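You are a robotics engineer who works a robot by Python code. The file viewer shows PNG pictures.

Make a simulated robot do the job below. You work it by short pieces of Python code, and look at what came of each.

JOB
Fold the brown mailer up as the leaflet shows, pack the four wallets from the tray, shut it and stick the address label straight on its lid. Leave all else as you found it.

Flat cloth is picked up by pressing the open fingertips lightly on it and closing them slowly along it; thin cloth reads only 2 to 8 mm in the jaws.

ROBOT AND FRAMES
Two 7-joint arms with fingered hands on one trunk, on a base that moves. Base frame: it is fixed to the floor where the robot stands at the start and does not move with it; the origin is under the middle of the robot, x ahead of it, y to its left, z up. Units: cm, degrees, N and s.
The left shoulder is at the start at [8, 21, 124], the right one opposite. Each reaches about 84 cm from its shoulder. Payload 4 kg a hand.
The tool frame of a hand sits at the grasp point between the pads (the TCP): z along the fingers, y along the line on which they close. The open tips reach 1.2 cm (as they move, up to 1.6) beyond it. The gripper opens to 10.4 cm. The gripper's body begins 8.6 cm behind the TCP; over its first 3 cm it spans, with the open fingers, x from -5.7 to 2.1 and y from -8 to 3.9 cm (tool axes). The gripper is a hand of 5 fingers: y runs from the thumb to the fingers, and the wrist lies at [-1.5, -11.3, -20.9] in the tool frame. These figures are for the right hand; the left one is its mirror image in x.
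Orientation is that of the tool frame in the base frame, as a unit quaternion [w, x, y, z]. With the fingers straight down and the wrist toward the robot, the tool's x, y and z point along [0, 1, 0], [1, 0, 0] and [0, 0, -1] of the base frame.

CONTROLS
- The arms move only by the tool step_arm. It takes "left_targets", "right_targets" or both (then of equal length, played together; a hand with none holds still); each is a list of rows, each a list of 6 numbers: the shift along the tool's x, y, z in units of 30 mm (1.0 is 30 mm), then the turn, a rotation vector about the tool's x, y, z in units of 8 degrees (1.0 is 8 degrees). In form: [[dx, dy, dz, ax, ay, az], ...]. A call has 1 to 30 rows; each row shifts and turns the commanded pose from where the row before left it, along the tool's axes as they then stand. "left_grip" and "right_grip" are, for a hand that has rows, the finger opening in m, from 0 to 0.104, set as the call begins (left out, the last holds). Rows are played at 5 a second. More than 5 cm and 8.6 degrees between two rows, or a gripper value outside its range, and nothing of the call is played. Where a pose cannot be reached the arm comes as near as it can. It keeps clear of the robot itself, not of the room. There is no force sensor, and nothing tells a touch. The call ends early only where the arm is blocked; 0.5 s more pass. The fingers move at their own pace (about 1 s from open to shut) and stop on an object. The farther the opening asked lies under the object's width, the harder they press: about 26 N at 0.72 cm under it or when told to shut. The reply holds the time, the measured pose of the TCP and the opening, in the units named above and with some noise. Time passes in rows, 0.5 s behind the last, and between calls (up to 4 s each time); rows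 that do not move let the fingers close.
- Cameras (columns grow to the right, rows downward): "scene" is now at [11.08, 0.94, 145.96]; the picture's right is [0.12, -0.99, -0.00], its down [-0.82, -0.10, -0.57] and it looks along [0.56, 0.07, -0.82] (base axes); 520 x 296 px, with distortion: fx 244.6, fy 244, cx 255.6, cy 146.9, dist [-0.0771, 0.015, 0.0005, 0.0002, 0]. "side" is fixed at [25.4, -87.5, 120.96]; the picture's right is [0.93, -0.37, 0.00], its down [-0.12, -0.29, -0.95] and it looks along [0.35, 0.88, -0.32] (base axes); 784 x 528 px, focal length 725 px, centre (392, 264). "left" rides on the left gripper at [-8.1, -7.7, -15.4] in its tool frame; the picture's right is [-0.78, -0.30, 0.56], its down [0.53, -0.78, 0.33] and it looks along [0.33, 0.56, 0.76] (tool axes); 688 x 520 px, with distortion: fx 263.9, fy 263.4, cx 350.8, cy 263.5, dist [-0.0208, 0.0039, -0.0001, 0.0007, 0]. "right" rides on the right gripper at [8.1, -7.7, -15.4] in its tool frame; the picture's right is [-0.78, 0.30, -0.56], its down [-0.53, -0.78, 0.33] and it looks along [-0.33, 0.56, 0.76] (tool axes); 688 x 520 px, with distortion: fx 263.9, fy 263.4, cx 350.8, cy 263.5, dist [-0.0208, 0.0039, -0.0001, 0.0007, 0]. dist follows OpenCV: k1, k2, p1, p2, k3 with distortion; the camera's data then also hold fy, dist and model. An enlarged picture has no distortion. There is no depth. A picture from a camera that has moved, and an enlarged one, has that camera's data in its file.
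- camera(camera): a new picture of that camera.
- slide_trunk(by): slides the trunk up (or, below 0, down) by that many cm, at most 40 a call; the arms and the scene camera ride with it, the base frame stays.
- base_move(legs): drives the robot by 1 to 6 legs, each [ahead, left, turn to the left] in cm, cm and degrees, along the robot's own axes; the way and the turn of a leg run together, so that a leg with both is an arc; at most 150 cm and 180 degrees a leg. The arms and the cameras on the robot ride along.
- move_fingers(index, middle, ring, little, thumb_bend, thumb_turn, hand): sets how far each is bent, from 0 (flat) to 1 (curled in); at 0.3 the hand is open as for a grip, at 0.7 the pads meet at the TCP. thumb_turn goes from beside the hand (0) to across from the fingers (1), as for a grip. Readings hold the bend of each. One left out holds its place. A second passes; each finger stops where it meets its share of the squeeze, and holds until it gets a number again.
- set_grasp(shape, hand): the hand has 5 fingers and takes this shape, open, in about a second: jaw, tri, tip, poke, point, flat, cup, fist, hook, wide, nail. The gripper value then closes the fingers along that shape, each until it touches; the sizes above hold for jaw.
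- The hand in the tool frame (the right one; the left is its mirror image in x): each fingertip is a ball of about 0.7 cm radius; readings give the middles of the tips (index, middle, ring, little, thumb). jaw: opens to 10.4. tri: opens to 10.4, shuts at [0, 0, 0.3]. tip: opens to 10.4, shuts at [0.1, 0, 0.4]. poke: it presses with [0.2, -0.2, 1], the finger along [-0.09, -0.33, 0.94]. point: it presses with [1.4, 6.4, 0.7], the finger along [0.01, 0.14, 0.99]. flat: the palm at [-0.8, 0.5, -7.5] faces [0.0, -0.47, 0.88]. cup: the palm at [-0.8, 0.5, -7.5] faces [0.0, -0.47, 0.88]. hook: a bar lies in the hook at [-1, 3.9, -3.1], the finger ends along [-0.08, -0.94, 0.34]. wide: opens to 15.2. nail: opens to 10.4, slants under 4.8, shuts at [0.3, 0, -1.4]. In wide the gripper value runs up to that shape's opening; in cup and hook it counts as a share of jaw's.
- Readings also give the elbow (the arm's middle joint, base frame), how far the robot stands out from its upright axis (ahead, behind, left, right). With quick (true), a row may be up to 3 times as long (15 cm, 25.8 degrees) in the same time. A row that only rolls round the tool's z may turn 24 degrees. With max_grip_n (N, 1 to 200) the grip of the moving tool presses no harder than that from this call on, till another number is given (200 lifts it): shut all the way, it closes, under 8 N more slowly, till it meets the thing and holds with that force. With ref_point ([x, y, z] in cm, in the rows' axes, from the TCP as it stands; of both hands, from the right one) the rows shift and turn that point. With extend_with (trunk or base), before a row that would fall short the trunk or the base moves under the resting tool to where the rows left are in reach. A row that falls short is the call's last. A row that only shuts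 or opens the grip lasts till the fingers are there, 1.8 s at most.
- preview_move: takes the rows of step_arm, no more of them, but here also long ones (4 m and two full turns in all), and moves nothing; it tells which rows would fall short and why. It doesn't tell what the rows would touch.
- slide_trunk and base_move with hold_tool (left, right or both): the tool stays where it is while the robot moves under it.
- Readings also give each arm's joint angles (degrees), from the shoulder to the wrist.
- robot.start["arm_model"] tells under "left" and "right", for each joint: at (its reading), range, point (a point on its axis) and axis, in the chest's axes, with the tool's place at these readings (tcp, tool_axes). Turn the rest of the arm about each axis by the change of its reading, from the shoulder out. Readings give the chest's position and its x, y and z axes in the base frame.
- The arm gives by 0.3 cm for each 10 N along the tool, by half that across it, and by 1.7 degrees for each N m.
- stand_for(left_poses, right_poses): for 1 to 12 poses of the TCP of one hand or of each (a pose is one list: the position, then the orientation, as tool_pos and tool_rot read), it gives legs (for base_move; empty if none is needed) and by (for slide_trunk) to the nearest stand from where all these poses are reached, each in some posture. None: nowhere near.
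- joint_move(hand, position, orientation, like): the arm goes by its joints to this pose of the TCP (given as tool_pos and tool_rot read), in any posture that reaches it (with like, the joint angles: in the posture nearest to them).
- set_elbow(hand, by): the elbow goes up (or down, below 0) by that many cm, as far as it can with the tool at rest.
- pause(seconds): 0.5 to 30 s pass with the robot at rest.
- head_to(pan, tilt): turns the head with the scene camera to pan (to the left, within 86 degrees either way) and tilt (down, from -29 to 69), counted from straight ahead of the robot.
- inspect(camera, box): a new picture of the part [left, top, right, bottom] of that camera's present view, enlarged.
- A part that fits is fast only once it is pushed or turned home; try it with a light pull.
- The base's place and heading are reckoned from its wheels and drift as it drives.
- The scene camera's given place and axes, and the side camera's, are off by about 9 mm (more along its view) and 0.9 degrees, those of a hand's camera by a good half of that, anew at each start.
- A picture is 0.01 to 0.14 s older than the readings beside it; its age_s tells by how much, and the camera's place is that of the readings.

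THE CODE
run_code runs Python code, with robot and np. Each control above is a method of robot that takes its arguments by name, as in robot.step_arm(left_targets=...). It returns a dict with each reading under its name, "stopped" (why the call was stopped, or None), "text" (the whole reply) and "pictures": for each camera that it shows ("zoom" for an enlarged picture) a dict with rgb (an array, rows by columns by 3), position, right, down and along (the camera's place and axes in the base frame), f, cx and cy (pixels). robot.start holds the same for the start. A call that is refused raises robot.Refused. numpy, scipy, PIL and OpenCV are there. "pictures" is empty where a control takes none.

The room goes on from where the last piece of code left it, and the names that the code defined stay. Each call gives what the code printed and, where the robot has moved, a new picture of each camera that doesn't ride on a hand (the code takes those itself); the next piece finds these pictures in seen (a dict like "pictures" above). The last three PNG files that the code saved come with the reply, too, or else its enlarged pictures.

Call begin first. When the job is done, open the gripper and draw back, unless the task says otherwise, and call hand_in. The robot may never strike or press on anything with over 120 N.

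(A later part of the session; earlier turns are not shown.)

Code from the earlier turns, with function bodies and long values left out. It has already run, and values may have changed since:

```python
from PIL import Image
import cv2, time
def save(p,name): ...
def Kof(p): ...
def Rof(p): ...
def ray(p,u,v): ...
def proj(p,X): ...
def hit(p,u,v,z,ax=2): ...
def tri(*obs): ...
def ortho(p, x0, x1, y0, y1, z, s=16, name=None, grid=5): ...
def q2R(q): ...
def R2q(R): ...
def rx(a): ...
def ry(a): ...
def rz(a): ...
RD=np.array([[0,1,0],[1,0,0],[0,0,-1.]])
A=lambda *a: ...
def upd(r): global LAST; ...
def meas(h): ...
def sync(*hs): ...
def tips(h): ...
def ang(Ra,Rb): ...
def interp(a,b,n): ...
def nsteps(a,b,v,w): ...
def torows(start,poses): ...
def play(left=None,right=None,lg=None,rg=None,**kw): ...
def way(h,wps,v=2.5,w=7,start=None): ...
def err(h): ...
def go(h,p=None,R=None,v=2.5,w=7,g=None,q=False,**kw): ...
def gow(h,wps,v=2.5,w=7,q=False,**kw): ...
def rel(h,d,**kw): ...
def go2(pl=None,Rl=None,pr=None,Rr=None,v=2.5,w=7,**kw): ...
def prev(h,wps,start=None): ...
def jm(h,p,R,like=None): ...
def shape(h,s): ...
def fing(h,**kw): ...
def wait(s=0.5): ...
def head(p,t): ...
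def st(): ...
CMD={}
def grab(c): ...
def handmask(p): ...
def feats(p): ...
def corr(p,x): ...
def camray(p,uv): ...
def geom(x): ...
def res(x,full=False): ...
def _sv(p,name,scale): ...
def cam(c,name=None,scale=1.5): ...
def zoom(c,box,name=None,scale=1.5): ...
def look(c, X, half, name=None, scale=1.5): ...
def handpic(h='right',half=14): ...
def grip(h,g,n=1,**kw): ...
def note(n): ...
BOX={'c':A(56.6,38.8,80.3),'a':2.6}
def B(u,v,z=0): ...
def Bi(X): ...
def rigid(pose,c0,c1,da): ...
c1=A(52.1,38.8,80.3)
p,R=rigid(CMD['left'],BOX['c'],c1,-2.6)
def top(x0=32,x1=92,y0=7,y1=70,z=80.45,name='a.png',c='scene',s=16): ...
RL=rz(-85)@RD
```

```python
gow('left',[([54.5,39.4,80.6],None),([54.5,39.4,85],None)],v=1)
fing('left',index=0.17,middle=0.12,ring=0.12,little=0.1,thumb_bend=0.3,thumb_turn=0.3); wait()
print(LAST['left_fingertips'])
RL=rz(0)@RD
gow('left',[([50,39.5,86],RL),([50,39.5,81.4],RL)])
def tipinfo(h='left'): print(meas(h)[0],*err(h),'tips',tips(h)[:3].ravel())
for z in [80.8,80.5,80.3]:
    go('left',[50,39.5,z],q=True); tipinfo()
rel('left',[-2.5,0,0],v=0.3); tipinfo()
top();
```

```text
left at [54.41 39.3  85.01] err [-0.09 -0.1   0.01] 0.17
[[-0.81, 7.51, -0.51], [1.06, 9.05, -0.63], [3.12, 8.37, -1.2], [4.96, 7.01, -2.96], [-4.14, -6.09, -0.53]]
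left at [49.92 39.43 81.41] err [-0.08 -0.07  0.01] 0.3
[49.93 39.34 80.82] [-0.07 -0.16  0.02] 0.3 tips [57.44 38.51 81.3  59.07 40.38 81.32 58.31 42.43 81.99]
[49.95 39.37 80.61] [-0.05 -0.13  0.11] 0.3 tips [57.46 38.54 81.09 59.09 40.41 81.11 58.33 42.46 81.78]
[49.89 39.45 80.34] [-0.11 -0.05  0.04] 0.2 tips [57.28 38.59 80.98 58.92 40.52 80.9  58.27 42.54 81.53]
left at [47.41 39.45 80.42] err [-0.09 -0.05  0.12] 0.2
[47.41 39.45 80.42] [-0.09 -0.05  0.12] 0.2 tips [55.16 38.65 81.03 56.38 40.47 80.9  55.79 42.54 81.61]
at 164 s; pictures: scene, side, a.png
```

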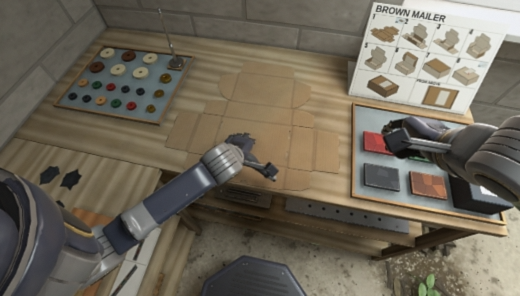

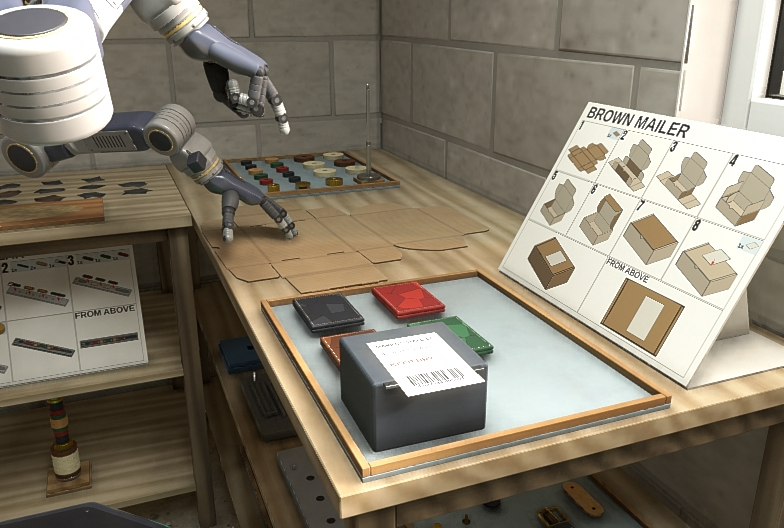

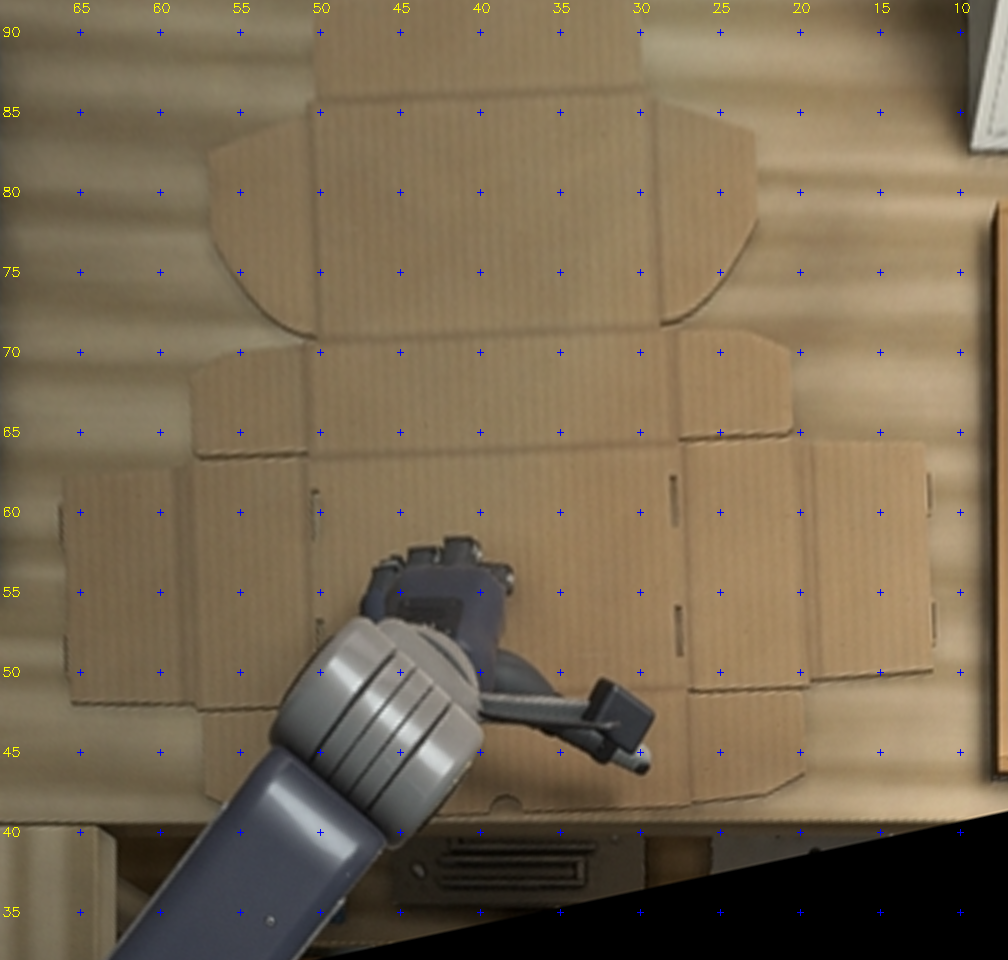

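```python
go('left',[47.5,39.5,79.8],q=True); tipinfo()
rel('left',[-2.5,0,0],v=0.3); tipinfo()
top();
```

```text
[47.37 39.35 80.08] [-0.13 -0.15  0.28] 0.57 tips [55.11 38.57 80.78 56.51 40.42 81.02 55.73 42.47 81.36]
left at [45.06 39.34 80.11] err [ 0.06 -0.16  0.31] 0.65
[45.06 39.34 80.11] [ 0.06 -0.16  0.31] 0.65 tips [52.85 38.49 80.87 54.21 40.35 80.88 53.42 42.45 81.4 ]
at 167 s; pictures: scene, side, a.png
```

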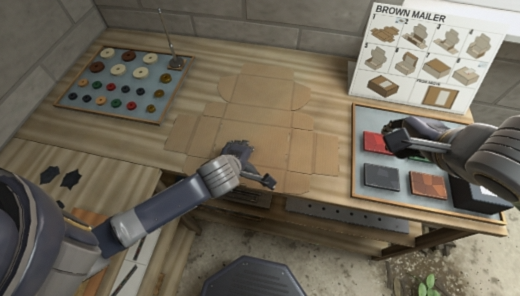

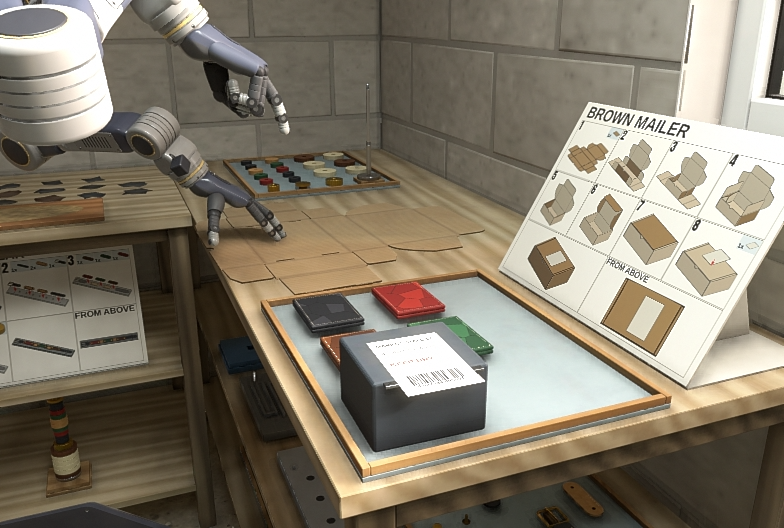

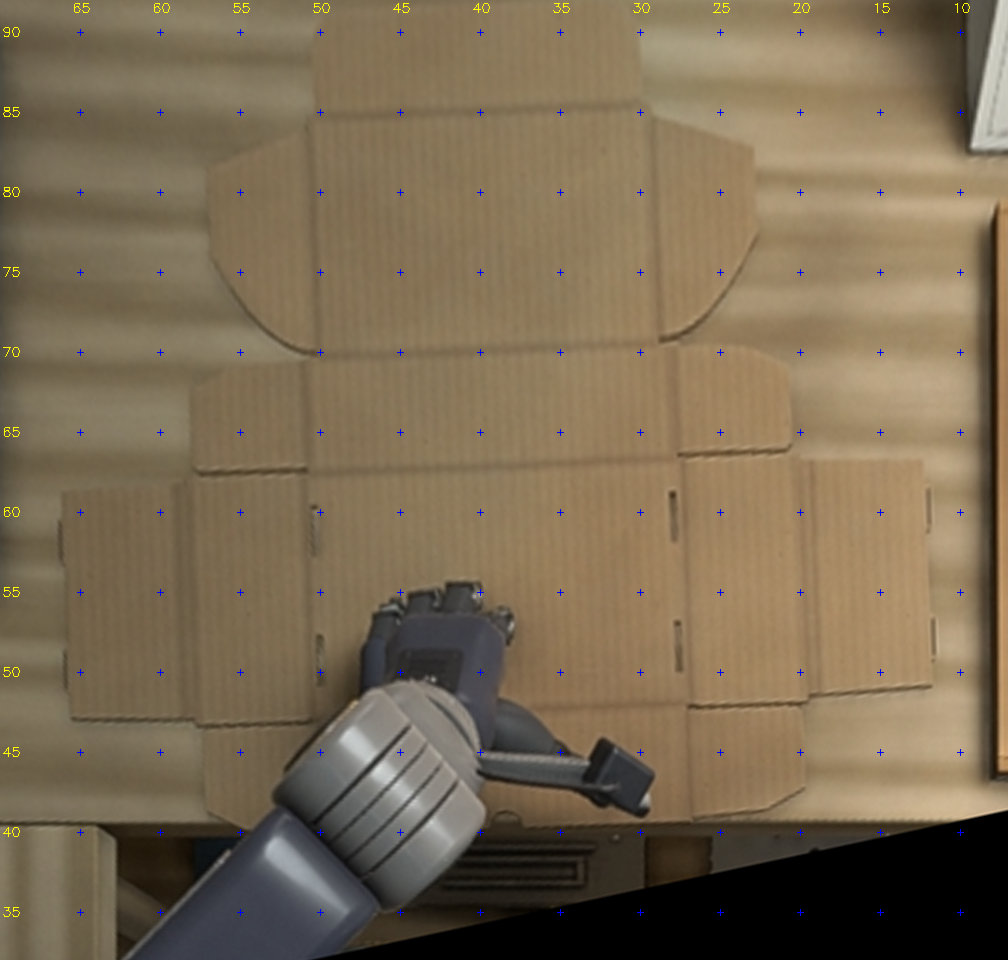

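```python
rel('left',[0,0,3],q=True)
fing('left',thumb_bend=0.9,thumb_turn=0.15); print(LAST['left_fingertips'])
gow('left',[([52,38,83],None),([52,38,81],None)])
go('left',[52,38,79.6],v=0.4,q=True); tipinfo()
rel('left',[-4.5,0,0],v=0.3); tipinfo()
top();
```

```text
[[-0.75, 7.35, -0.39], [1.16, 8.94, -0.59], [3.12, 8.37, -1.2], [4.96, 7.01, -2.96], [-5.58, 3.35, -4.34]]
left at [51.89 37.94 81.19] err [-0.11 -0.06  0.19] 0.32
[51.94 37.98 80.07] [-0.06 -0.02  0.47] 0.81 tips [59.97 37.1  81.08 61.04 39.15 80.78 60.29 41.1  81.39]
left at [47.62 37.88 80.05] err [ 0.12 -0.12  0.45] 0.99
[47.62 37.88 80.05] [ 0.12 -0.12  0.45] 0.99 tips [55.37 37.   80.95 56.55 39.02 80.83 55.98 40.98 81.39]
at 175 s; pictures: scene, side, a.png
```

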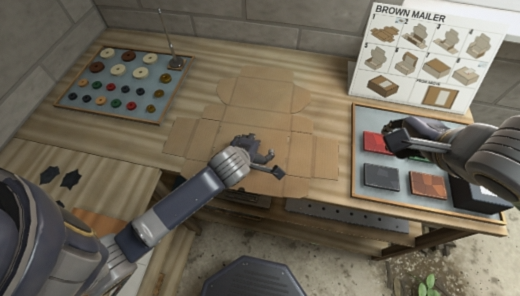

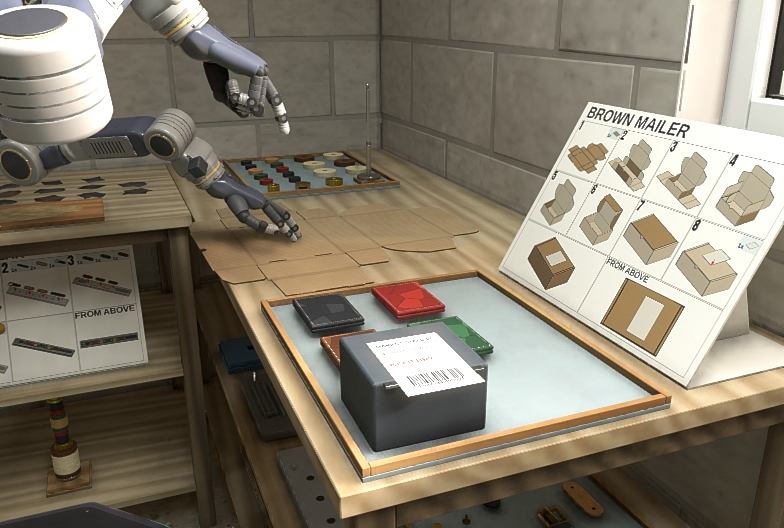

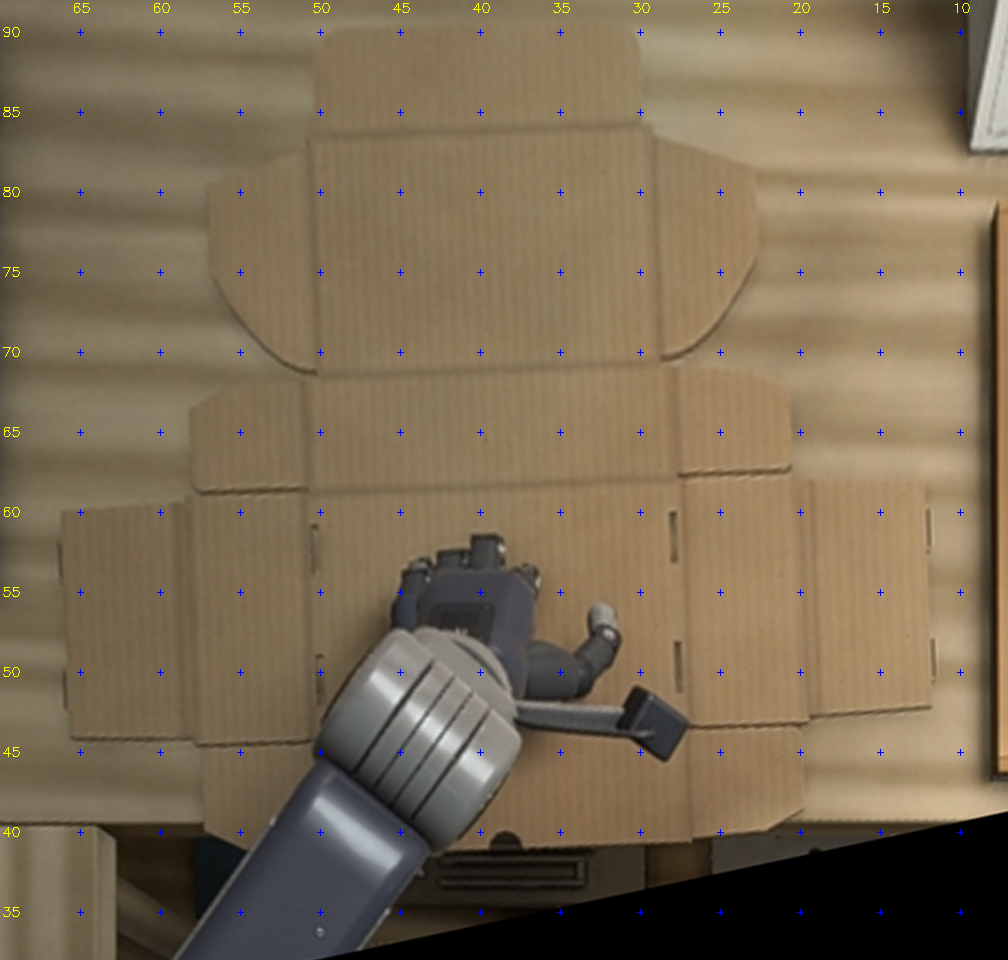

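```python
LIB2=r'''
G=dict(hu=7.65,hv=11.8,wv=11.55,Hf=7.2,Hb=7.35,ear=7.1,So=7.25,sp=0.75,Si=7.1,lid=14.85,lv=10.75,df=6.2,tk=6.7)
def panels(a=None,box=None):
    a=dict(ANG,**(a or {})); bx=box or BOX; g=G; out={}
    def put(n,o,R,pts): out[n]=bx['c']+A(0,0,0.08)+(o+np.array([[x,y,0] for x,y in pts])@R.T)@rz(bx['a']).T
    def child(o,R,at,dirdeg,fold): return o+R@A(*at,0), R@rz(dirdeg)@ry(-fold)
    o0,R0=np.zeros(3),np.eye(3)
    put('base',o0,R0,[(-g['hu'],-g['hv']),(g['hu'],-g['hv']),(g['hu'],g['hv']),(-g['hu'],g['hv'])])
    rect=lambda L,w:[(0,-w),(L,-w),(L,w),(0,w)]
    for n,s,H in(('F',-1,g['Hf']),('B',1,g['Hb'])):
        o,R=child(o0,R0,(s*g['hu'],0),0 if s>0 else 180,a[n]); put(n,o,R,rect(H,g['wv']))
        for m,t in(('L',1),('R',-1)):
            t2=t*s; o2,R2=child(o,R,(0,t2*g['wv']),90*t2,a[n+m])
            put(n+m,o2,R2,[(x,-t2*y) for x,y in[(0,0.3),(g['ear'],0.3),(g['ear'],5.7),(4.6,7.0),(0,7.0)]])
        if s>0:
            ol,Rl=child(o,R,(H,0),0,a['lid']); put('lid',ol,Rl,rect(g['lid'],g['lv']))
            o2,R2=child(ol,Rl,(g['lid'],0),0,a['T']); put('T',o2,R2,[(0,-10.2),(5,-10.2),(6.2,-9.7),(6.7,-8.5),(6.7,8.5),(6.2,9.7),(5,10.2),(0,10.2)])
            for m,t in(('L',1),('R',-1)):
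                o2,R2=child(ol,Rl,(0,t*g['lv']),90*t,a['D'+m])
                put('D'+m,o2,R2,[(x,-t*y) for x,y in[(0,0.1),(1.8,0.7),(3.6,2.3),(5.1,4.3),(6.2,6.4),(6.2,11.9),(0,14.3)]])
    for m,t in(('L',1),('R',-1)):
        o,R=child(o0,R0,(0,t*g['hv']),90*t,a['S'+m]); put('S'+m,o,R,rect(g['So'],7.6))
        o,R=child(o,R,(g['So'],0),0,a['P'+m]); put('P'+m,o,R,rect(g['sp'],7.4))
        o,R=child(o,R,(g['sp'],0),0,a['I'+m]); put('I'+m,o,R,[(0,-7.4),(g['Si'],-7.1),(g['Si'],7.1),(0,7.4)])
    return out
def overlay(p,name,a=None,scale=1.5,only=None,hands=(),pts=(),box=None):
    im=np.ascontiguousarray(cv2.resize(p['rgb'].astype(np.uint8),None,fx=scale,fy=scale,interpolation=cv2.INTER_CUBIC))
    def px(X): return (proj(p,X)+0.5)*scale-0.5
    def line(P,col,closed):
        Q=np.vstack([np.linspace(P[i],P[(i+1)%len(P)],6) for i in range(len(P)-(0 if closed else 1))])
        if (((Q-p['position'])@p['along'])<1).any(): return
        cv2.polylines(im,[np.round(np.clip(px(Q),-3000,3000)*8).astype(np.int32)],False,col,1,cv2.LINE_AA,3)
    for n,P in panels(a,box).items():
        if only is None or n in only: line(P,(0,255,255),True)
    for h in hands:
        for n,a_,b_,r in caps(h,*meas(h)): line(np.array([a_,b_]),(255,0,0),False)
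    for X in pts: cv2.circle(im,tuple(int(round(t)) for t in px(X)[0]),3,(255,0,255),-1)
    if name: Image.fromarray(im).save(name)
    return im
MCP=np.array([[1.2,2.8,-8.1],[-1.1,3.3,-8.2],[-3.0,2.9,-8.4],[-4.7,2.2,-8.5]])
FL=np.array([[4.3,2.7,2.0],[4.8,2.9,2.0],[4.4,2.7,2.0],[3.6,2.1,1.7]])
def chain(m,t,L,sign=1):
    d=t-m; D=np.linalg.norm(d); qs=np.radians(np.arange(0,125,2.))
    e=L[0]+L[1]*np.exp(1j*qs)+L[2]*np.exp(1.75j*qs); k=np.argmin(abs(abs(e)-D)); q=qs[k]
    ex=d/D; ey=sign*np.cross([1,0,0],ex); ey/=np.linalg.norm(ey)
    f=lambda c:(lambda w:m+ex*w.real+ey*w.imag)(c/e[k]*D)
    return f(L[0]+0j),f(L[0]+L[1]*np.exp(1j*q))
def toolcaps(h,tp=None):
    T=np.array(LAST[h+'_fingertips'] if tp is None else tp,float); s=A(1 if h=='right' else -1,1,1); T=T*s; C=[]
    for i,n in enumerate(['ix','md','rg','lt']):
        a,b=chain(MCP[i],T[i],FL[i]); C+=[(n+'1',MCP[i],a,0.95),(n+'2',a,b,0.85),(n+'3',b,T[i],0.72)]
    cm=A(0.3,-3.6,-10.6); d=T[4]-cm; D=np.linalg.norm(d); ex=d/D; ey=A(0,1,0)-ex*ex[1]+A(-0.4*max(0,T[4][0])/5,0,0); ey-=ex*(ey@ex); ey/=np.linalg.norm(ey)
    bow=np.sqrt(max(0.05,11.3-D))*1.3
    a=cm+ex*D*0.44-ey*bow; b=cm+ex*D*0.8-ey*bow*0.75
    C+=[('th1',cm,a,1.5),('th2',a,b,0.95),('th3',b,T[4],0.75)]
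    for i,x in enumerate([0.6,-1.0,-2.6,-4.0]): C.append(('palm',MCP[i]+A(0,-0.4,-0.4),A(x*0.8-0.3,-4.5,-13),1.5))
    C+=[('palm',A(-1.5,-2,-11),A(-1.5,-5,-13.5),2.6),('wrist',A(-1.5,-6.5,-14.8),A(-1.5,-11.3,-20.9),4.2),('wr2',A(-1.5,-11.3,-20.9),A(-1.5,-12.3,-25),5.2),('cam',A(8.1,-7.9,-15.8),A(8.6,-8.8,-17.0),2.2),('brk',A(8.1,-8.5,-17),A(1,-9,-18),1.0)]
    return [(n,a*s,b*s,r) for n,a,b,r in C]
def caps(h,p,R,tp=None): return [(n,p+R@a,p+R@b,r) for n,a,b,r in toolcaps(h,tp)]
def spheres(h,tp=None):
    N=[];P=[];Rr=[]
    for n,a,b,r in toolcaps(h,tp):
        for t in np.linspace(0,1,max(2,int(np.linalg.norm(b-a)/0.6)+1)): N.append(n);P.append(a+(b-a)*t);Rr.append(r)
    return np.array(N),np.array(P),np.array(Rr)
def dpoly(X,P):
    n=np.cross(P[1]-P[0],P[2]-P[1]); n/=np.linalg.norm(n); h=(X-P[0])@n; Y=X-h[:,None]*n
    ins=np.ones(len(X),bool); dm=np.full(len(X),1e9)
    for i in range(len(P)):
        a,b=P[i],P[(i+1)%len(P)]; e=b-a; ins&=np.cross(e,Y-a)@n>=0
        t=np.clip((X-a)@e/(e@e),0,1); dm=np.minimum(dm,np.linalg.norm(X-a-t[:,None]*e,axis=1))
    return np.where(ins,abs(h),dm)
def dbox(X,lo,hi): 
    d=np.maximum(np.array(lo)-X,X-np.array(hi)); return np.linalg.norm(np.maximum(d,0),axis=1)+np.minimum(d.max(1),0)
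OBS={'table':([40.7,-38,77],[100,125,80.3]),'bench':([-40,62.5,77],[40.7,125,80.6]),'tray':([43,-37,80],[79.5,8.3,82.5]),'tray2':([53,70.5,80],[85,112,83]),'rod':([77,72,80],[83,78,103]),'leaf':([82,-37,80],[100,10,110]),'wall':([99,-60,80],[110,130,200]),'block':([45,-35,80],[58,-21,90.5])}
def clear(h,pose,a=None,tp=None,other=None,lim=0.6,skip=(),box=None):
    N,P,Rr=spheres(h,tp); X=pose[0]+P@pose[1].T; out=[]
    for n,Q in panels(a,box).items():
        if n in skip: continue
        d=dpoly(X,Q)-Rr-0.08
        for nm in set(N[d<lim]): out.append((round(float(d[N==nm].min()),1),str(nm),n))
    for n,(lo,hi) in OBS.items():
        d=dbox(X,lo,hi)-Rr; k=d.argmin()
        if d[k]<(lim if n=='table' else 1.5): out.append((round(float(d[k]),1),str(N[k]),n))
    if other is not None:
        h2='left' if h=='right' else 'right'; N2,P2,R2=spheres(h2,other[2] if len(other)>2 else None); X2=other[0]+P2@other[1].T
        D=np.linalg.norm(X[:,None]-X2[None],axis=2)-Rr[:,None]-R2[None]; i,j=np.unravel_index(D.argmin(),D.shape)
        if D[i,j]<4: out.append((round(float(D[i,j]),1),str(N[i]),'other '+N2[j]))
    return ' '.join('%s/%s:%g'%(b,c,a_) for a_,b,c in sorted(out)[:9])
def ft(h,i): return np.array(LAST[h+'_fingertips'][i],float)
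def at(X,R,tip): return (np.array(X,float)-R@tip,R)
def ori(yaw=0,pitch=0,roll=0): return rz(yaw)@ry(-pitch)@rx(roll)@RD
'''
exec(LIB2,globals())
ANG={k:0 for k in 'F B FL FR BL BR lid T DL DR SL SR PL PR IL IR'.split()}
BOX={'c':A(53.9,38.9,80.3),'a':2.3}
rel('left',[0,0,5],q=True)
shape('left','jaw'); fing('left',index=0.25,middle=0.22,ring=0.22,little=0.22,thumb_bend=0.3,thumb_turn=1); print(LAST['left_fingertips'])
RL=ori(-85)
gow('left',[(B(3.3,1.5,6),RL),(B(3.3,1.5,1.8),RL)])
go('left',B(3.3,1.5,0.65),v=0.4); tipinfo()
p=look('side',[55,40,88],22); overlay(p,'a.png',hands=['left'])
p=look('scene',[60,39,82],36); overlay(p,'b.png',hands=['left'],scale=2);
```

```text
[[-0.67, 6.51, -0.09], [1.15, 7.32, 0.22], [2.86, 7.01, -0.44], [4.48, 6.0, -2.13], [-0.01, -5.96, 0.17]]
left at [57.03 40.66 82.12] err [-0.11  0.13  0.02] 0.13
left at [57.12 40.51 81.05] err [-0.02 -0.02  0.1 ] 0.17
[57.12 40.51 81.05] [-0.02 -0.02  0.1 ] 0.17 tips [57.02 33.97 81.13 58.91 33.32 80.82 60.58 33.78 81.48]
at 182 s; pictures: scene, side, a.png, b.png
```

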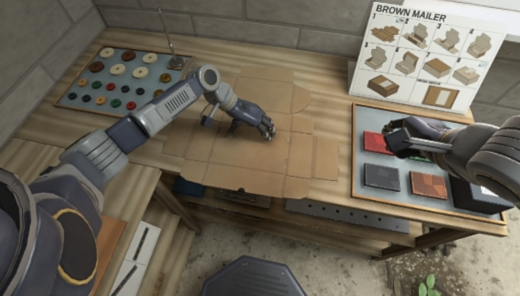

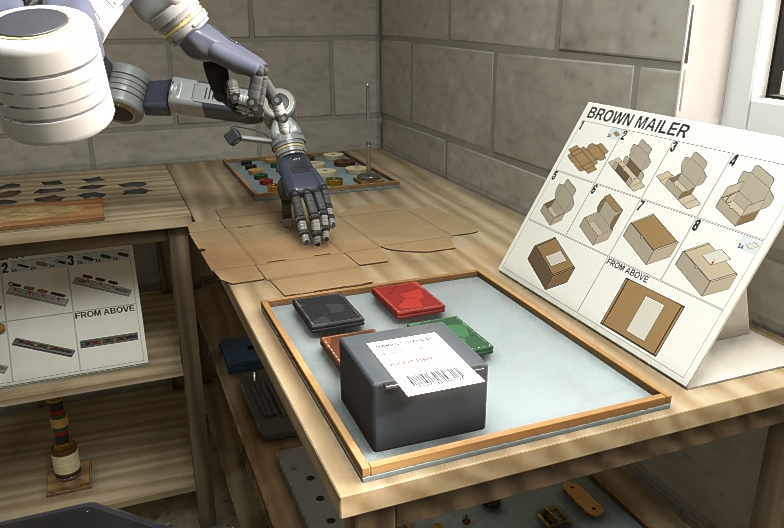

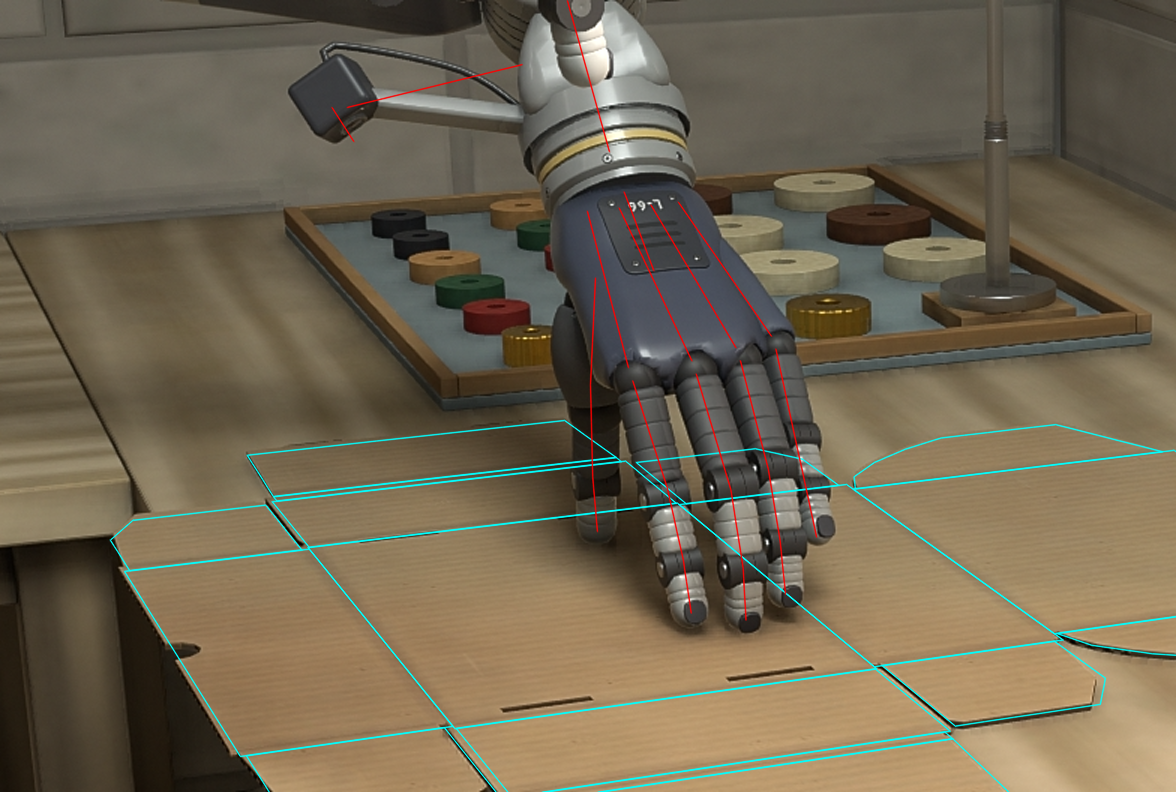

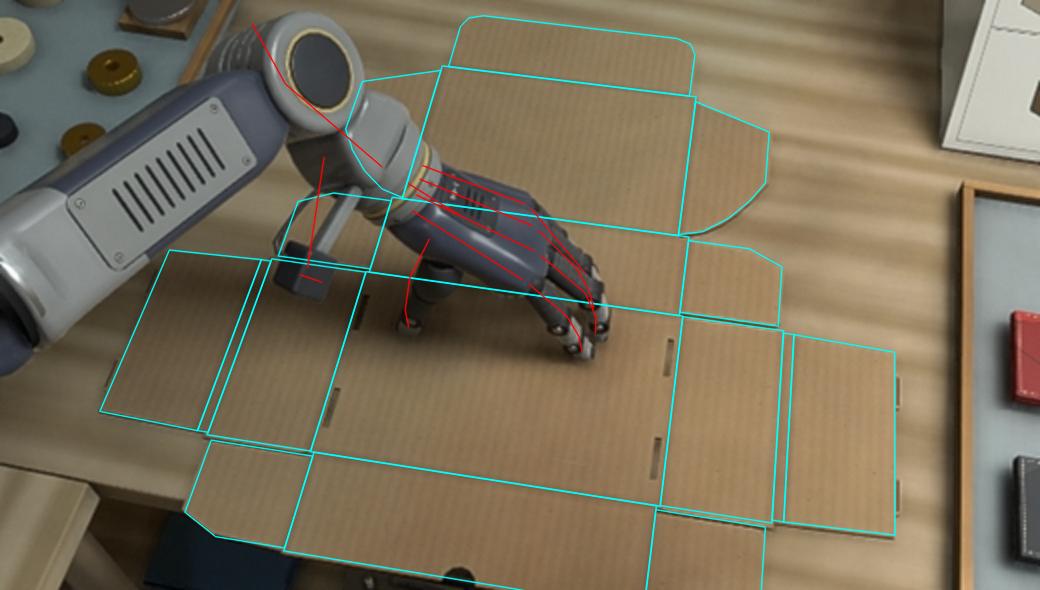

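```python
go('left',B(3.3,1.5,0.5),v=0.4,q=True); tipinfo()
shape('right','jaw'); fing('right',index=0.1,middle=0.1,ring=0.1,little=0.1,thumb_bend=0.9,thumb_turn=0.15); wait(); print(LAST['right_fingertips'])
RR=ori(25,15)
def fw(th,r,v=-4,off=0.8):
    t=np.radians(th); return B(-7.65-r*np.cos(t)-off*np.sin(t),v,0.08+r*np.sin(t)-off*np.cos(t))
tp=ft('right',1)
W=[at(B(-19,-6,4),RR,tp),at(B(-18,-4,-2.2),RR,tp),at(B(-14.7,-4,-2.2),RR,tp)]
for w in W: print(w[0],clear('right',w,other=CMD['left']))
for th,r in [(0,6.9),(15,6.6),(30,6.2),(60,5.6),(90,5.6),(120,5.6),(150,5.6)]:
    w=at(fw(th,r),RR,tp); print(th,w[0],clear('right',w,{'F':th},other=CMD['left']))
print(prev('right',[(A(32,18,98),RR)]+W+[at(fw(60,5.6),RR,tp),at(fw(150,5.6),RR,tp)]))
```

```text
[57.08 40.44 81.14] [-0.06 -0.09  0.34] 0.17 tips [56.98 33.9  81.22 58.92 33.24 81.03 60.54 33.71 81.57]
[[0.94, 8.57, -1.45], [-1.02, 9.2, -0.85], [-3.12, 8.72, -1.39], [-5.06, 7.12, -2.95], [5.46, 3.4, -4.42]]
[26.87 29.4  81.1 ] 
[27.79 31.44 74.9 ] 
[31.09 31.58 74.9 ] md2/F:0.1 lt3/F:0.2 md3/F:0.2 rg3/table:0.3 rg2/F:0.4 rg3/F:0.5
0 [31.24 31.58 76.38] rg3/F:-0.8 md3/F:-0.6 lt3/F:0 rg3/table:0.1 md2/F:0.2 rg2/F:0.3 ix3/F:0.4
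15 [31.55 31.59 78.11] rg3/F:-0.7 md3/F:-0.5 lt3/F:-0.1 md2/F:0 rg2/F:0.2 ix3/F:0.4
30 [32.37 31.63 79.59] md3/F:-0.6 rg3/F:-0.6 lt3/F:-0.4 md2/F:-0.2 rg2/F:-0.1 ix3/F:0.5
60 [34.64 31.72 81.63] rg3/F:-0.4 lt3/F:-0.1 md2/F:-0.1 md3/F:-0 rg2/F:0.2
90 [37.33 31.83 82.78] rg3/F:-0.3 md3/F:0
120 [40.24 31.94 82.43] md3/F:0 rg3/F:-0
150 [42.58 32.04 80.67] md3/F:0 rg3/F:0.2
right hand would fall short: row 1, 2, 3, 4, 5 (row 1: the arm would meet the robot's body; short by 11.6 cm and 22.0 degrees; another posture of the arm reaches the last pose; with extend_with the robot looks for a place from which the rows are in reach)
right fingertips at the last pose, as now bent (base frame): [[49.2, 36.4, 84.4], [50.8, 34.8, 83.9], [51.1, 32.8, 84.3], [50.1, 30.2, 85.5], [42.1, 38.1, 86.0]]
at 186 s; pictures: scene, side
```

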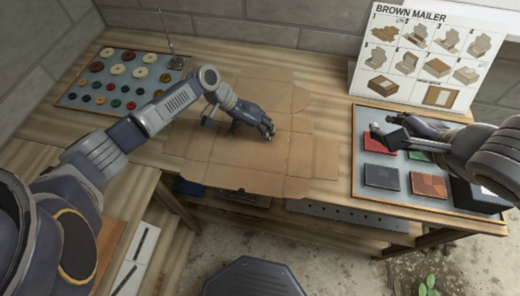

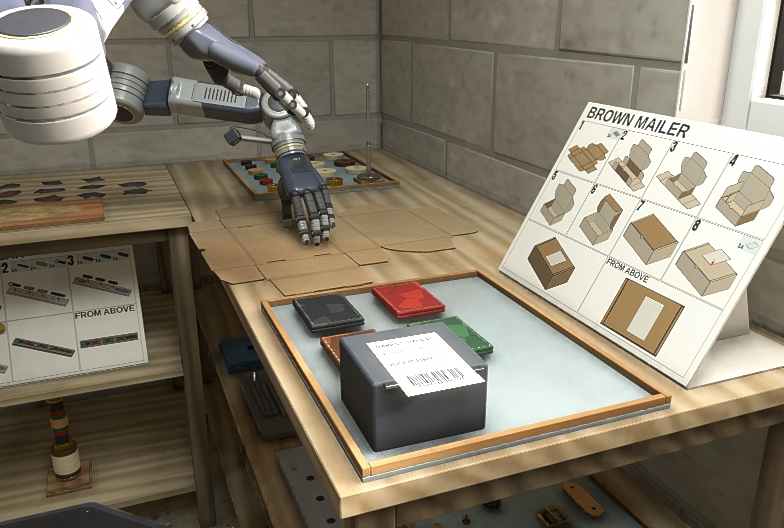

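```python
tp=ft('right',2)
for yaw,pit,roll in [(40,15,0),(50,15,0),(60,15,0),(45,5,0),(30,0,0)]:
    RR=ori(yaw,pit,roll)
    W=[(A(40,14,100),RR),at(B(-18,-6,6),RR,tp),at(B(-17,-4,-2.2),RR,tp),at(B(-14.7,-4,-2.2),RR,tp),at(fw(60,5.6),RR,tp),at(fw(150,5.6),RR,tp)]
    print(yaw,pit,prev('right',W).split('\n')[0][:200]); print('   ',clear('right',W[3]))
```

```text
40 15 right hand would fall short: row 2, 3, 4 (row 2: joint 3 at its end (1 is at the shoulder); short by 10.3 cm and 0.0 degrees; another posture of the arm reaches the last pose; with extend_with the rob
    lt3/F:0.3 lt2/F:0.5
50 15 right hand would fall short: row 2, 3, 4 (row 2: joint 3 at its end (1 is at the shoulder); short by 7.1 cm and 0.0 degrees; another posture of the arm reaches the last pose; with extend_with the robo
    lt2/F:-0.1 lt3/F:-0 lt3/table:0.4 rg2/F:0.6
60 15 right hand would fall short: row 2, 3 (row 2: joint 3 at its end (1 is at the shoulder); short by 3.1 cm and 0.0 degrees; another posture of the arm reaches the last pose; with extend_with the robot l
    lt2/F:-0.7 lt3/F:-0.5 lt3/table:-0.1 rg2/F:0.3 lt1/F:0.4 rg3/F:0.5
45 5 every row is in reach
    lt3/F:-0.4 lt2/F:-0.1 rg2/F:0.3 rg3/F:0.4 lt3/table:0.5
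30 0 every row is in reach
    lt3/F:0 md2/F:0.3 rg2/F:0.3 rg3/F:0.4 md3/F:0.5 lt2/F:0.6
at 186 s; pictures: scene, side
```

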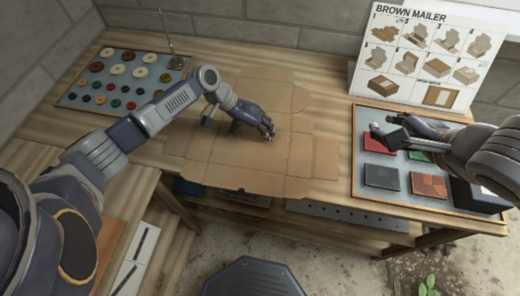

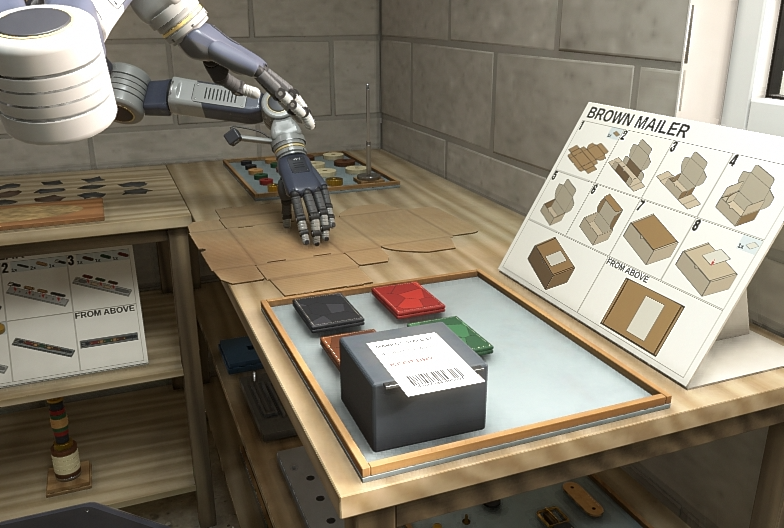

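```python
fing('right',index=0.2,middle=0.0,ring=0.0,little=0.3); wait(); print(LAST['right_fingertips'])
tp=ft('right',1); RR=ori(22,2)
W=[(A(40,16,100),RR),at(B(-17.5,-5,6),RR,tp),at(B(-17,-4,-2.0),RR,tp),at(B(-14.75,-4,-2.0),RR,tp)]
print(prev('right',W+[at(fw(60,5.6),RR,tp),at(fw(150,5.6),RR,tp)]).split('\n')[0])
for w in W: print(clear('right',w,other=CMD['left']))
gow('right',W[:3]); st(); print(tips('right'))
p=look('right',B(-14,-4,0),12); overlay(p,'a.png',only=['F','FR'])
```

```text
[[0.72, 7.32, -0.43], [-1.09, 10.5, -1.9], [-3.28, 9.76, -2.42], [-4.47, 5.66, -1.9], [5.12, 3.47, -4.48]]
every row is in reach



md2/F:0.2 md3/F:0.3 rg3/F:0.3 rg2/F:0.5 rg3/table:0.5
right at [26.95 31.74 76.16] err [-0.05  0.41  0.13] 0.2
left [57.05 40.56 81.11] err [-0.09  0.03  0.31] 0.26 J [35.2, 51.9, -74.5, 58.8, 85.6, -67.8, -73.8] elb [30.21, 64.16, 104.98] w 10.9 fingers
right [26.95 31.74 76.16] err [-0.05  0.41  0.13] 0.2 J [30.9, 31.0, -137.0, 105.3, -18.6, -81.0, 91.4] elb [25.7, -2.98, 99.27] w 5.86 fingers
base [4.36, 28.16, 0.1] chest [4.26, 28.13, 124.0] out [59.4, 27.0, 43.5, 37.4] t 192.0
[[33.44 35.16 76.83]
 [37.02 34.67 78.41]
 [37.15 32.35 78.9 ]
 [33.82 29.71 78.24]
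 [27.95 38.1  80.59]]
at 192 s; pictures: scene, side, a.png
```

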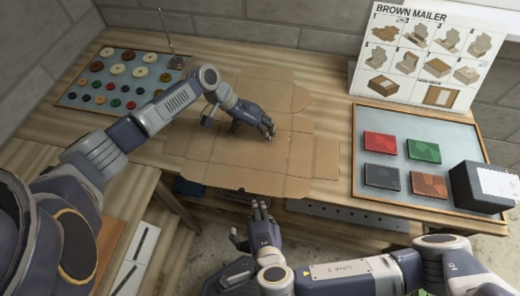

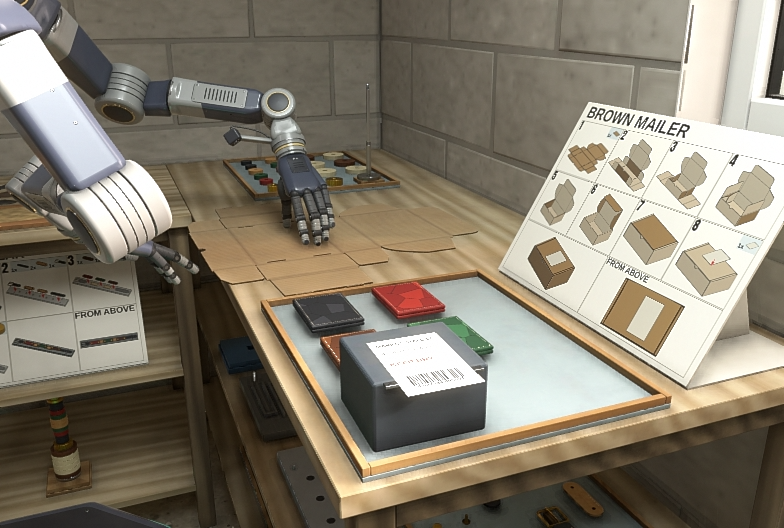

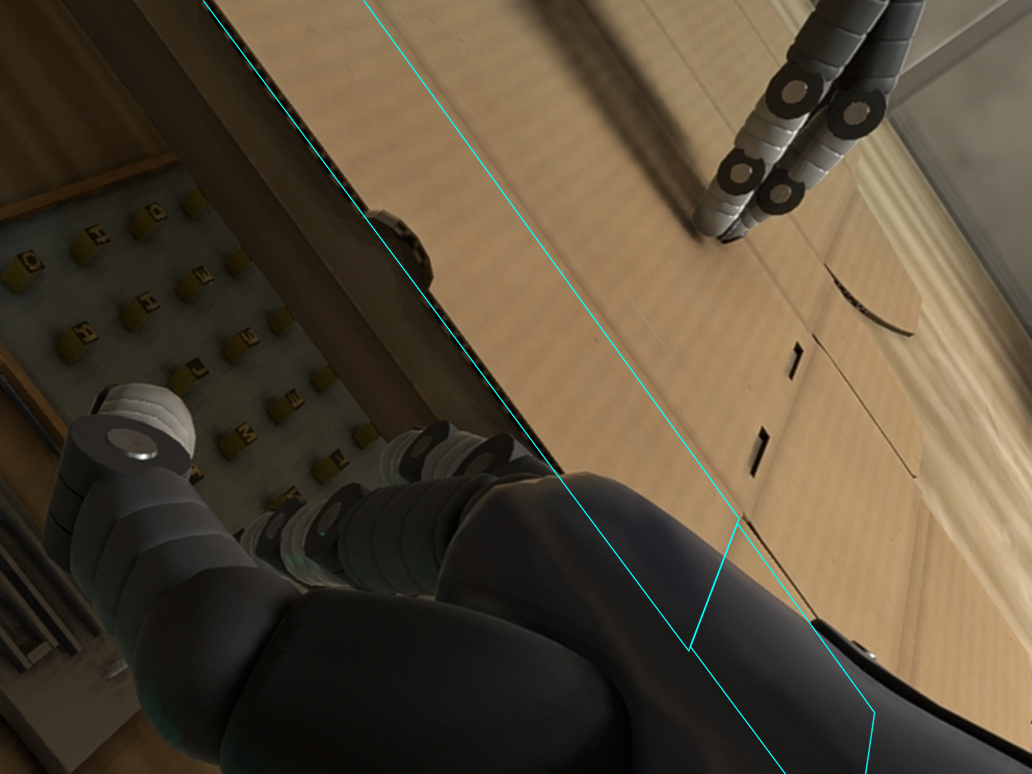

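```python
gow('right',[W[3]],v=0.8)
gow('right',[at(fw(th,r),RR,tp) for th,r in [(0,7.1),(10,6.9),(20,6.5),(30,6.1),(40,5.8),(50,5.6)]],v=0.6)
print(tips('right'), err('left'))
p=look('scene',B(-5,0,3),24); overlay(p,'a.png',{'F':55},only=['F','FR','FL','base'],scale=2)
p=look('side',B(-5,0,3),18); overlay(p,'b.png',{'F':55},only=['F','FR','FL','base']);
```

```text
right at [29.07 31.47 76.35] err [-0.18  0.05  0.32] 0.2
right at [31.88 31.65 81.98] err [-0.25  0.12  0.09] 0.43
[[38.4  35.03 82.63]
 [41.92 34.64 84.19]
 [42.17 32.31 84.78]
 [38.74 29.57 84.03]
 [32.91 37.91 86.47]] (array([ 0.14, -0.14,  0.69]), np.float64(0.52))
at 197 s; pictures: scene, side, a.png, b.png
```

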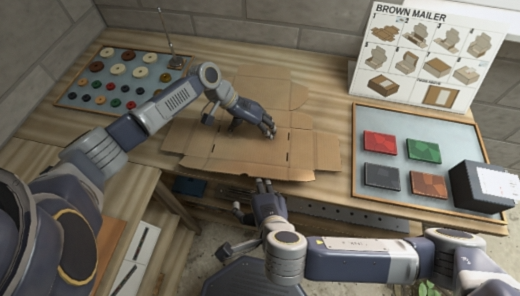

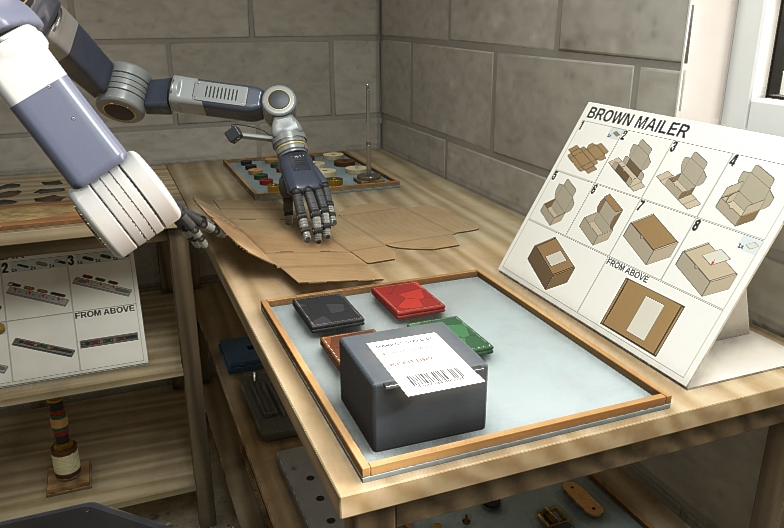

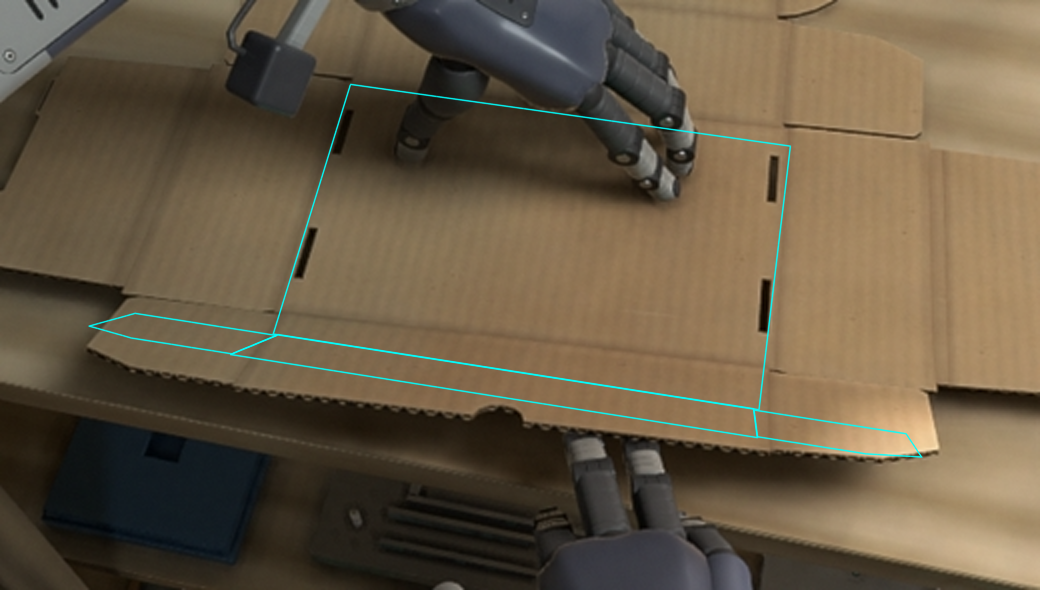

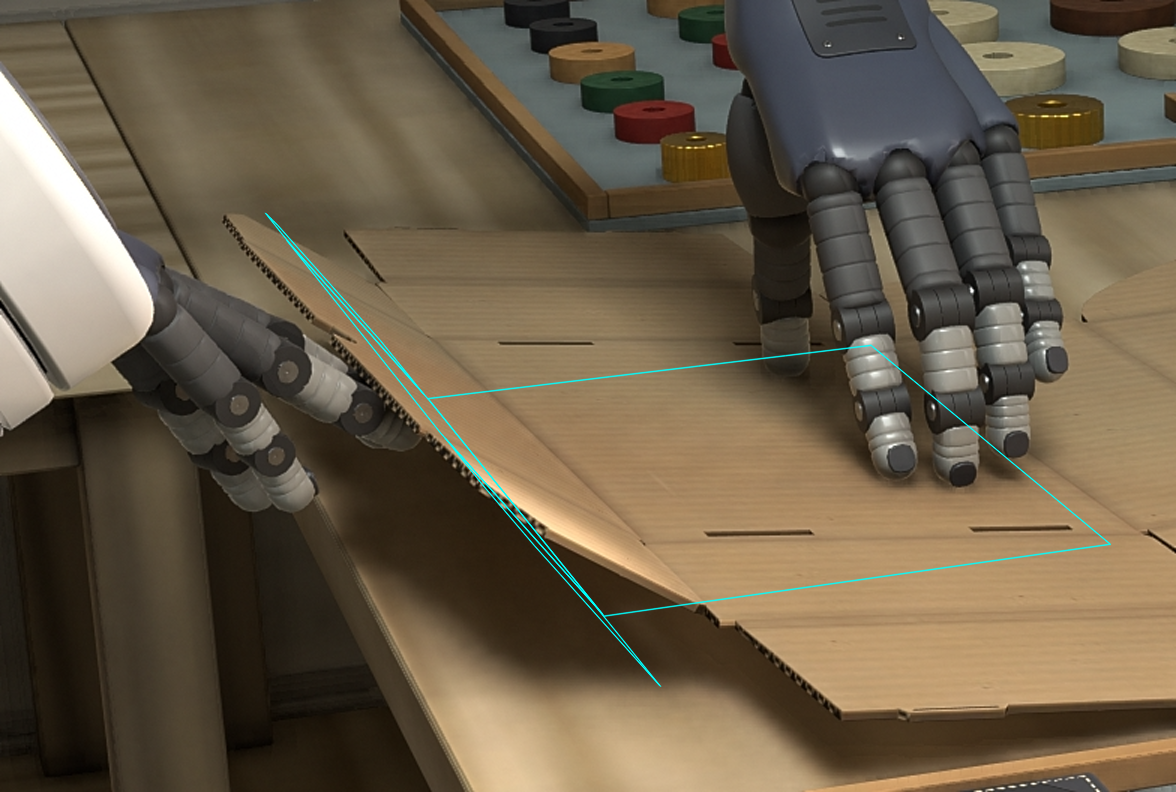

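```python
rel('right',[0,0,-2.7],v=0.5); print(tips('right')[1:3], err('left'))
p=look('side',B(-5,0,3),18); overlay(p,'b.png',{'F':20},only=['F','FR','FL','base']);
top();
```

```text
right at [31.88 31.61 79.19] err [-0.25  0.08 -0.  ] 0.36
[[42.04 34.61 81.46]
 [42.49 32.4  82.33]] (array([0.07, 0.01, 0.51]), np.float64(0.42))
at 199 s; pictures: scene, side, b.png, a.png
```

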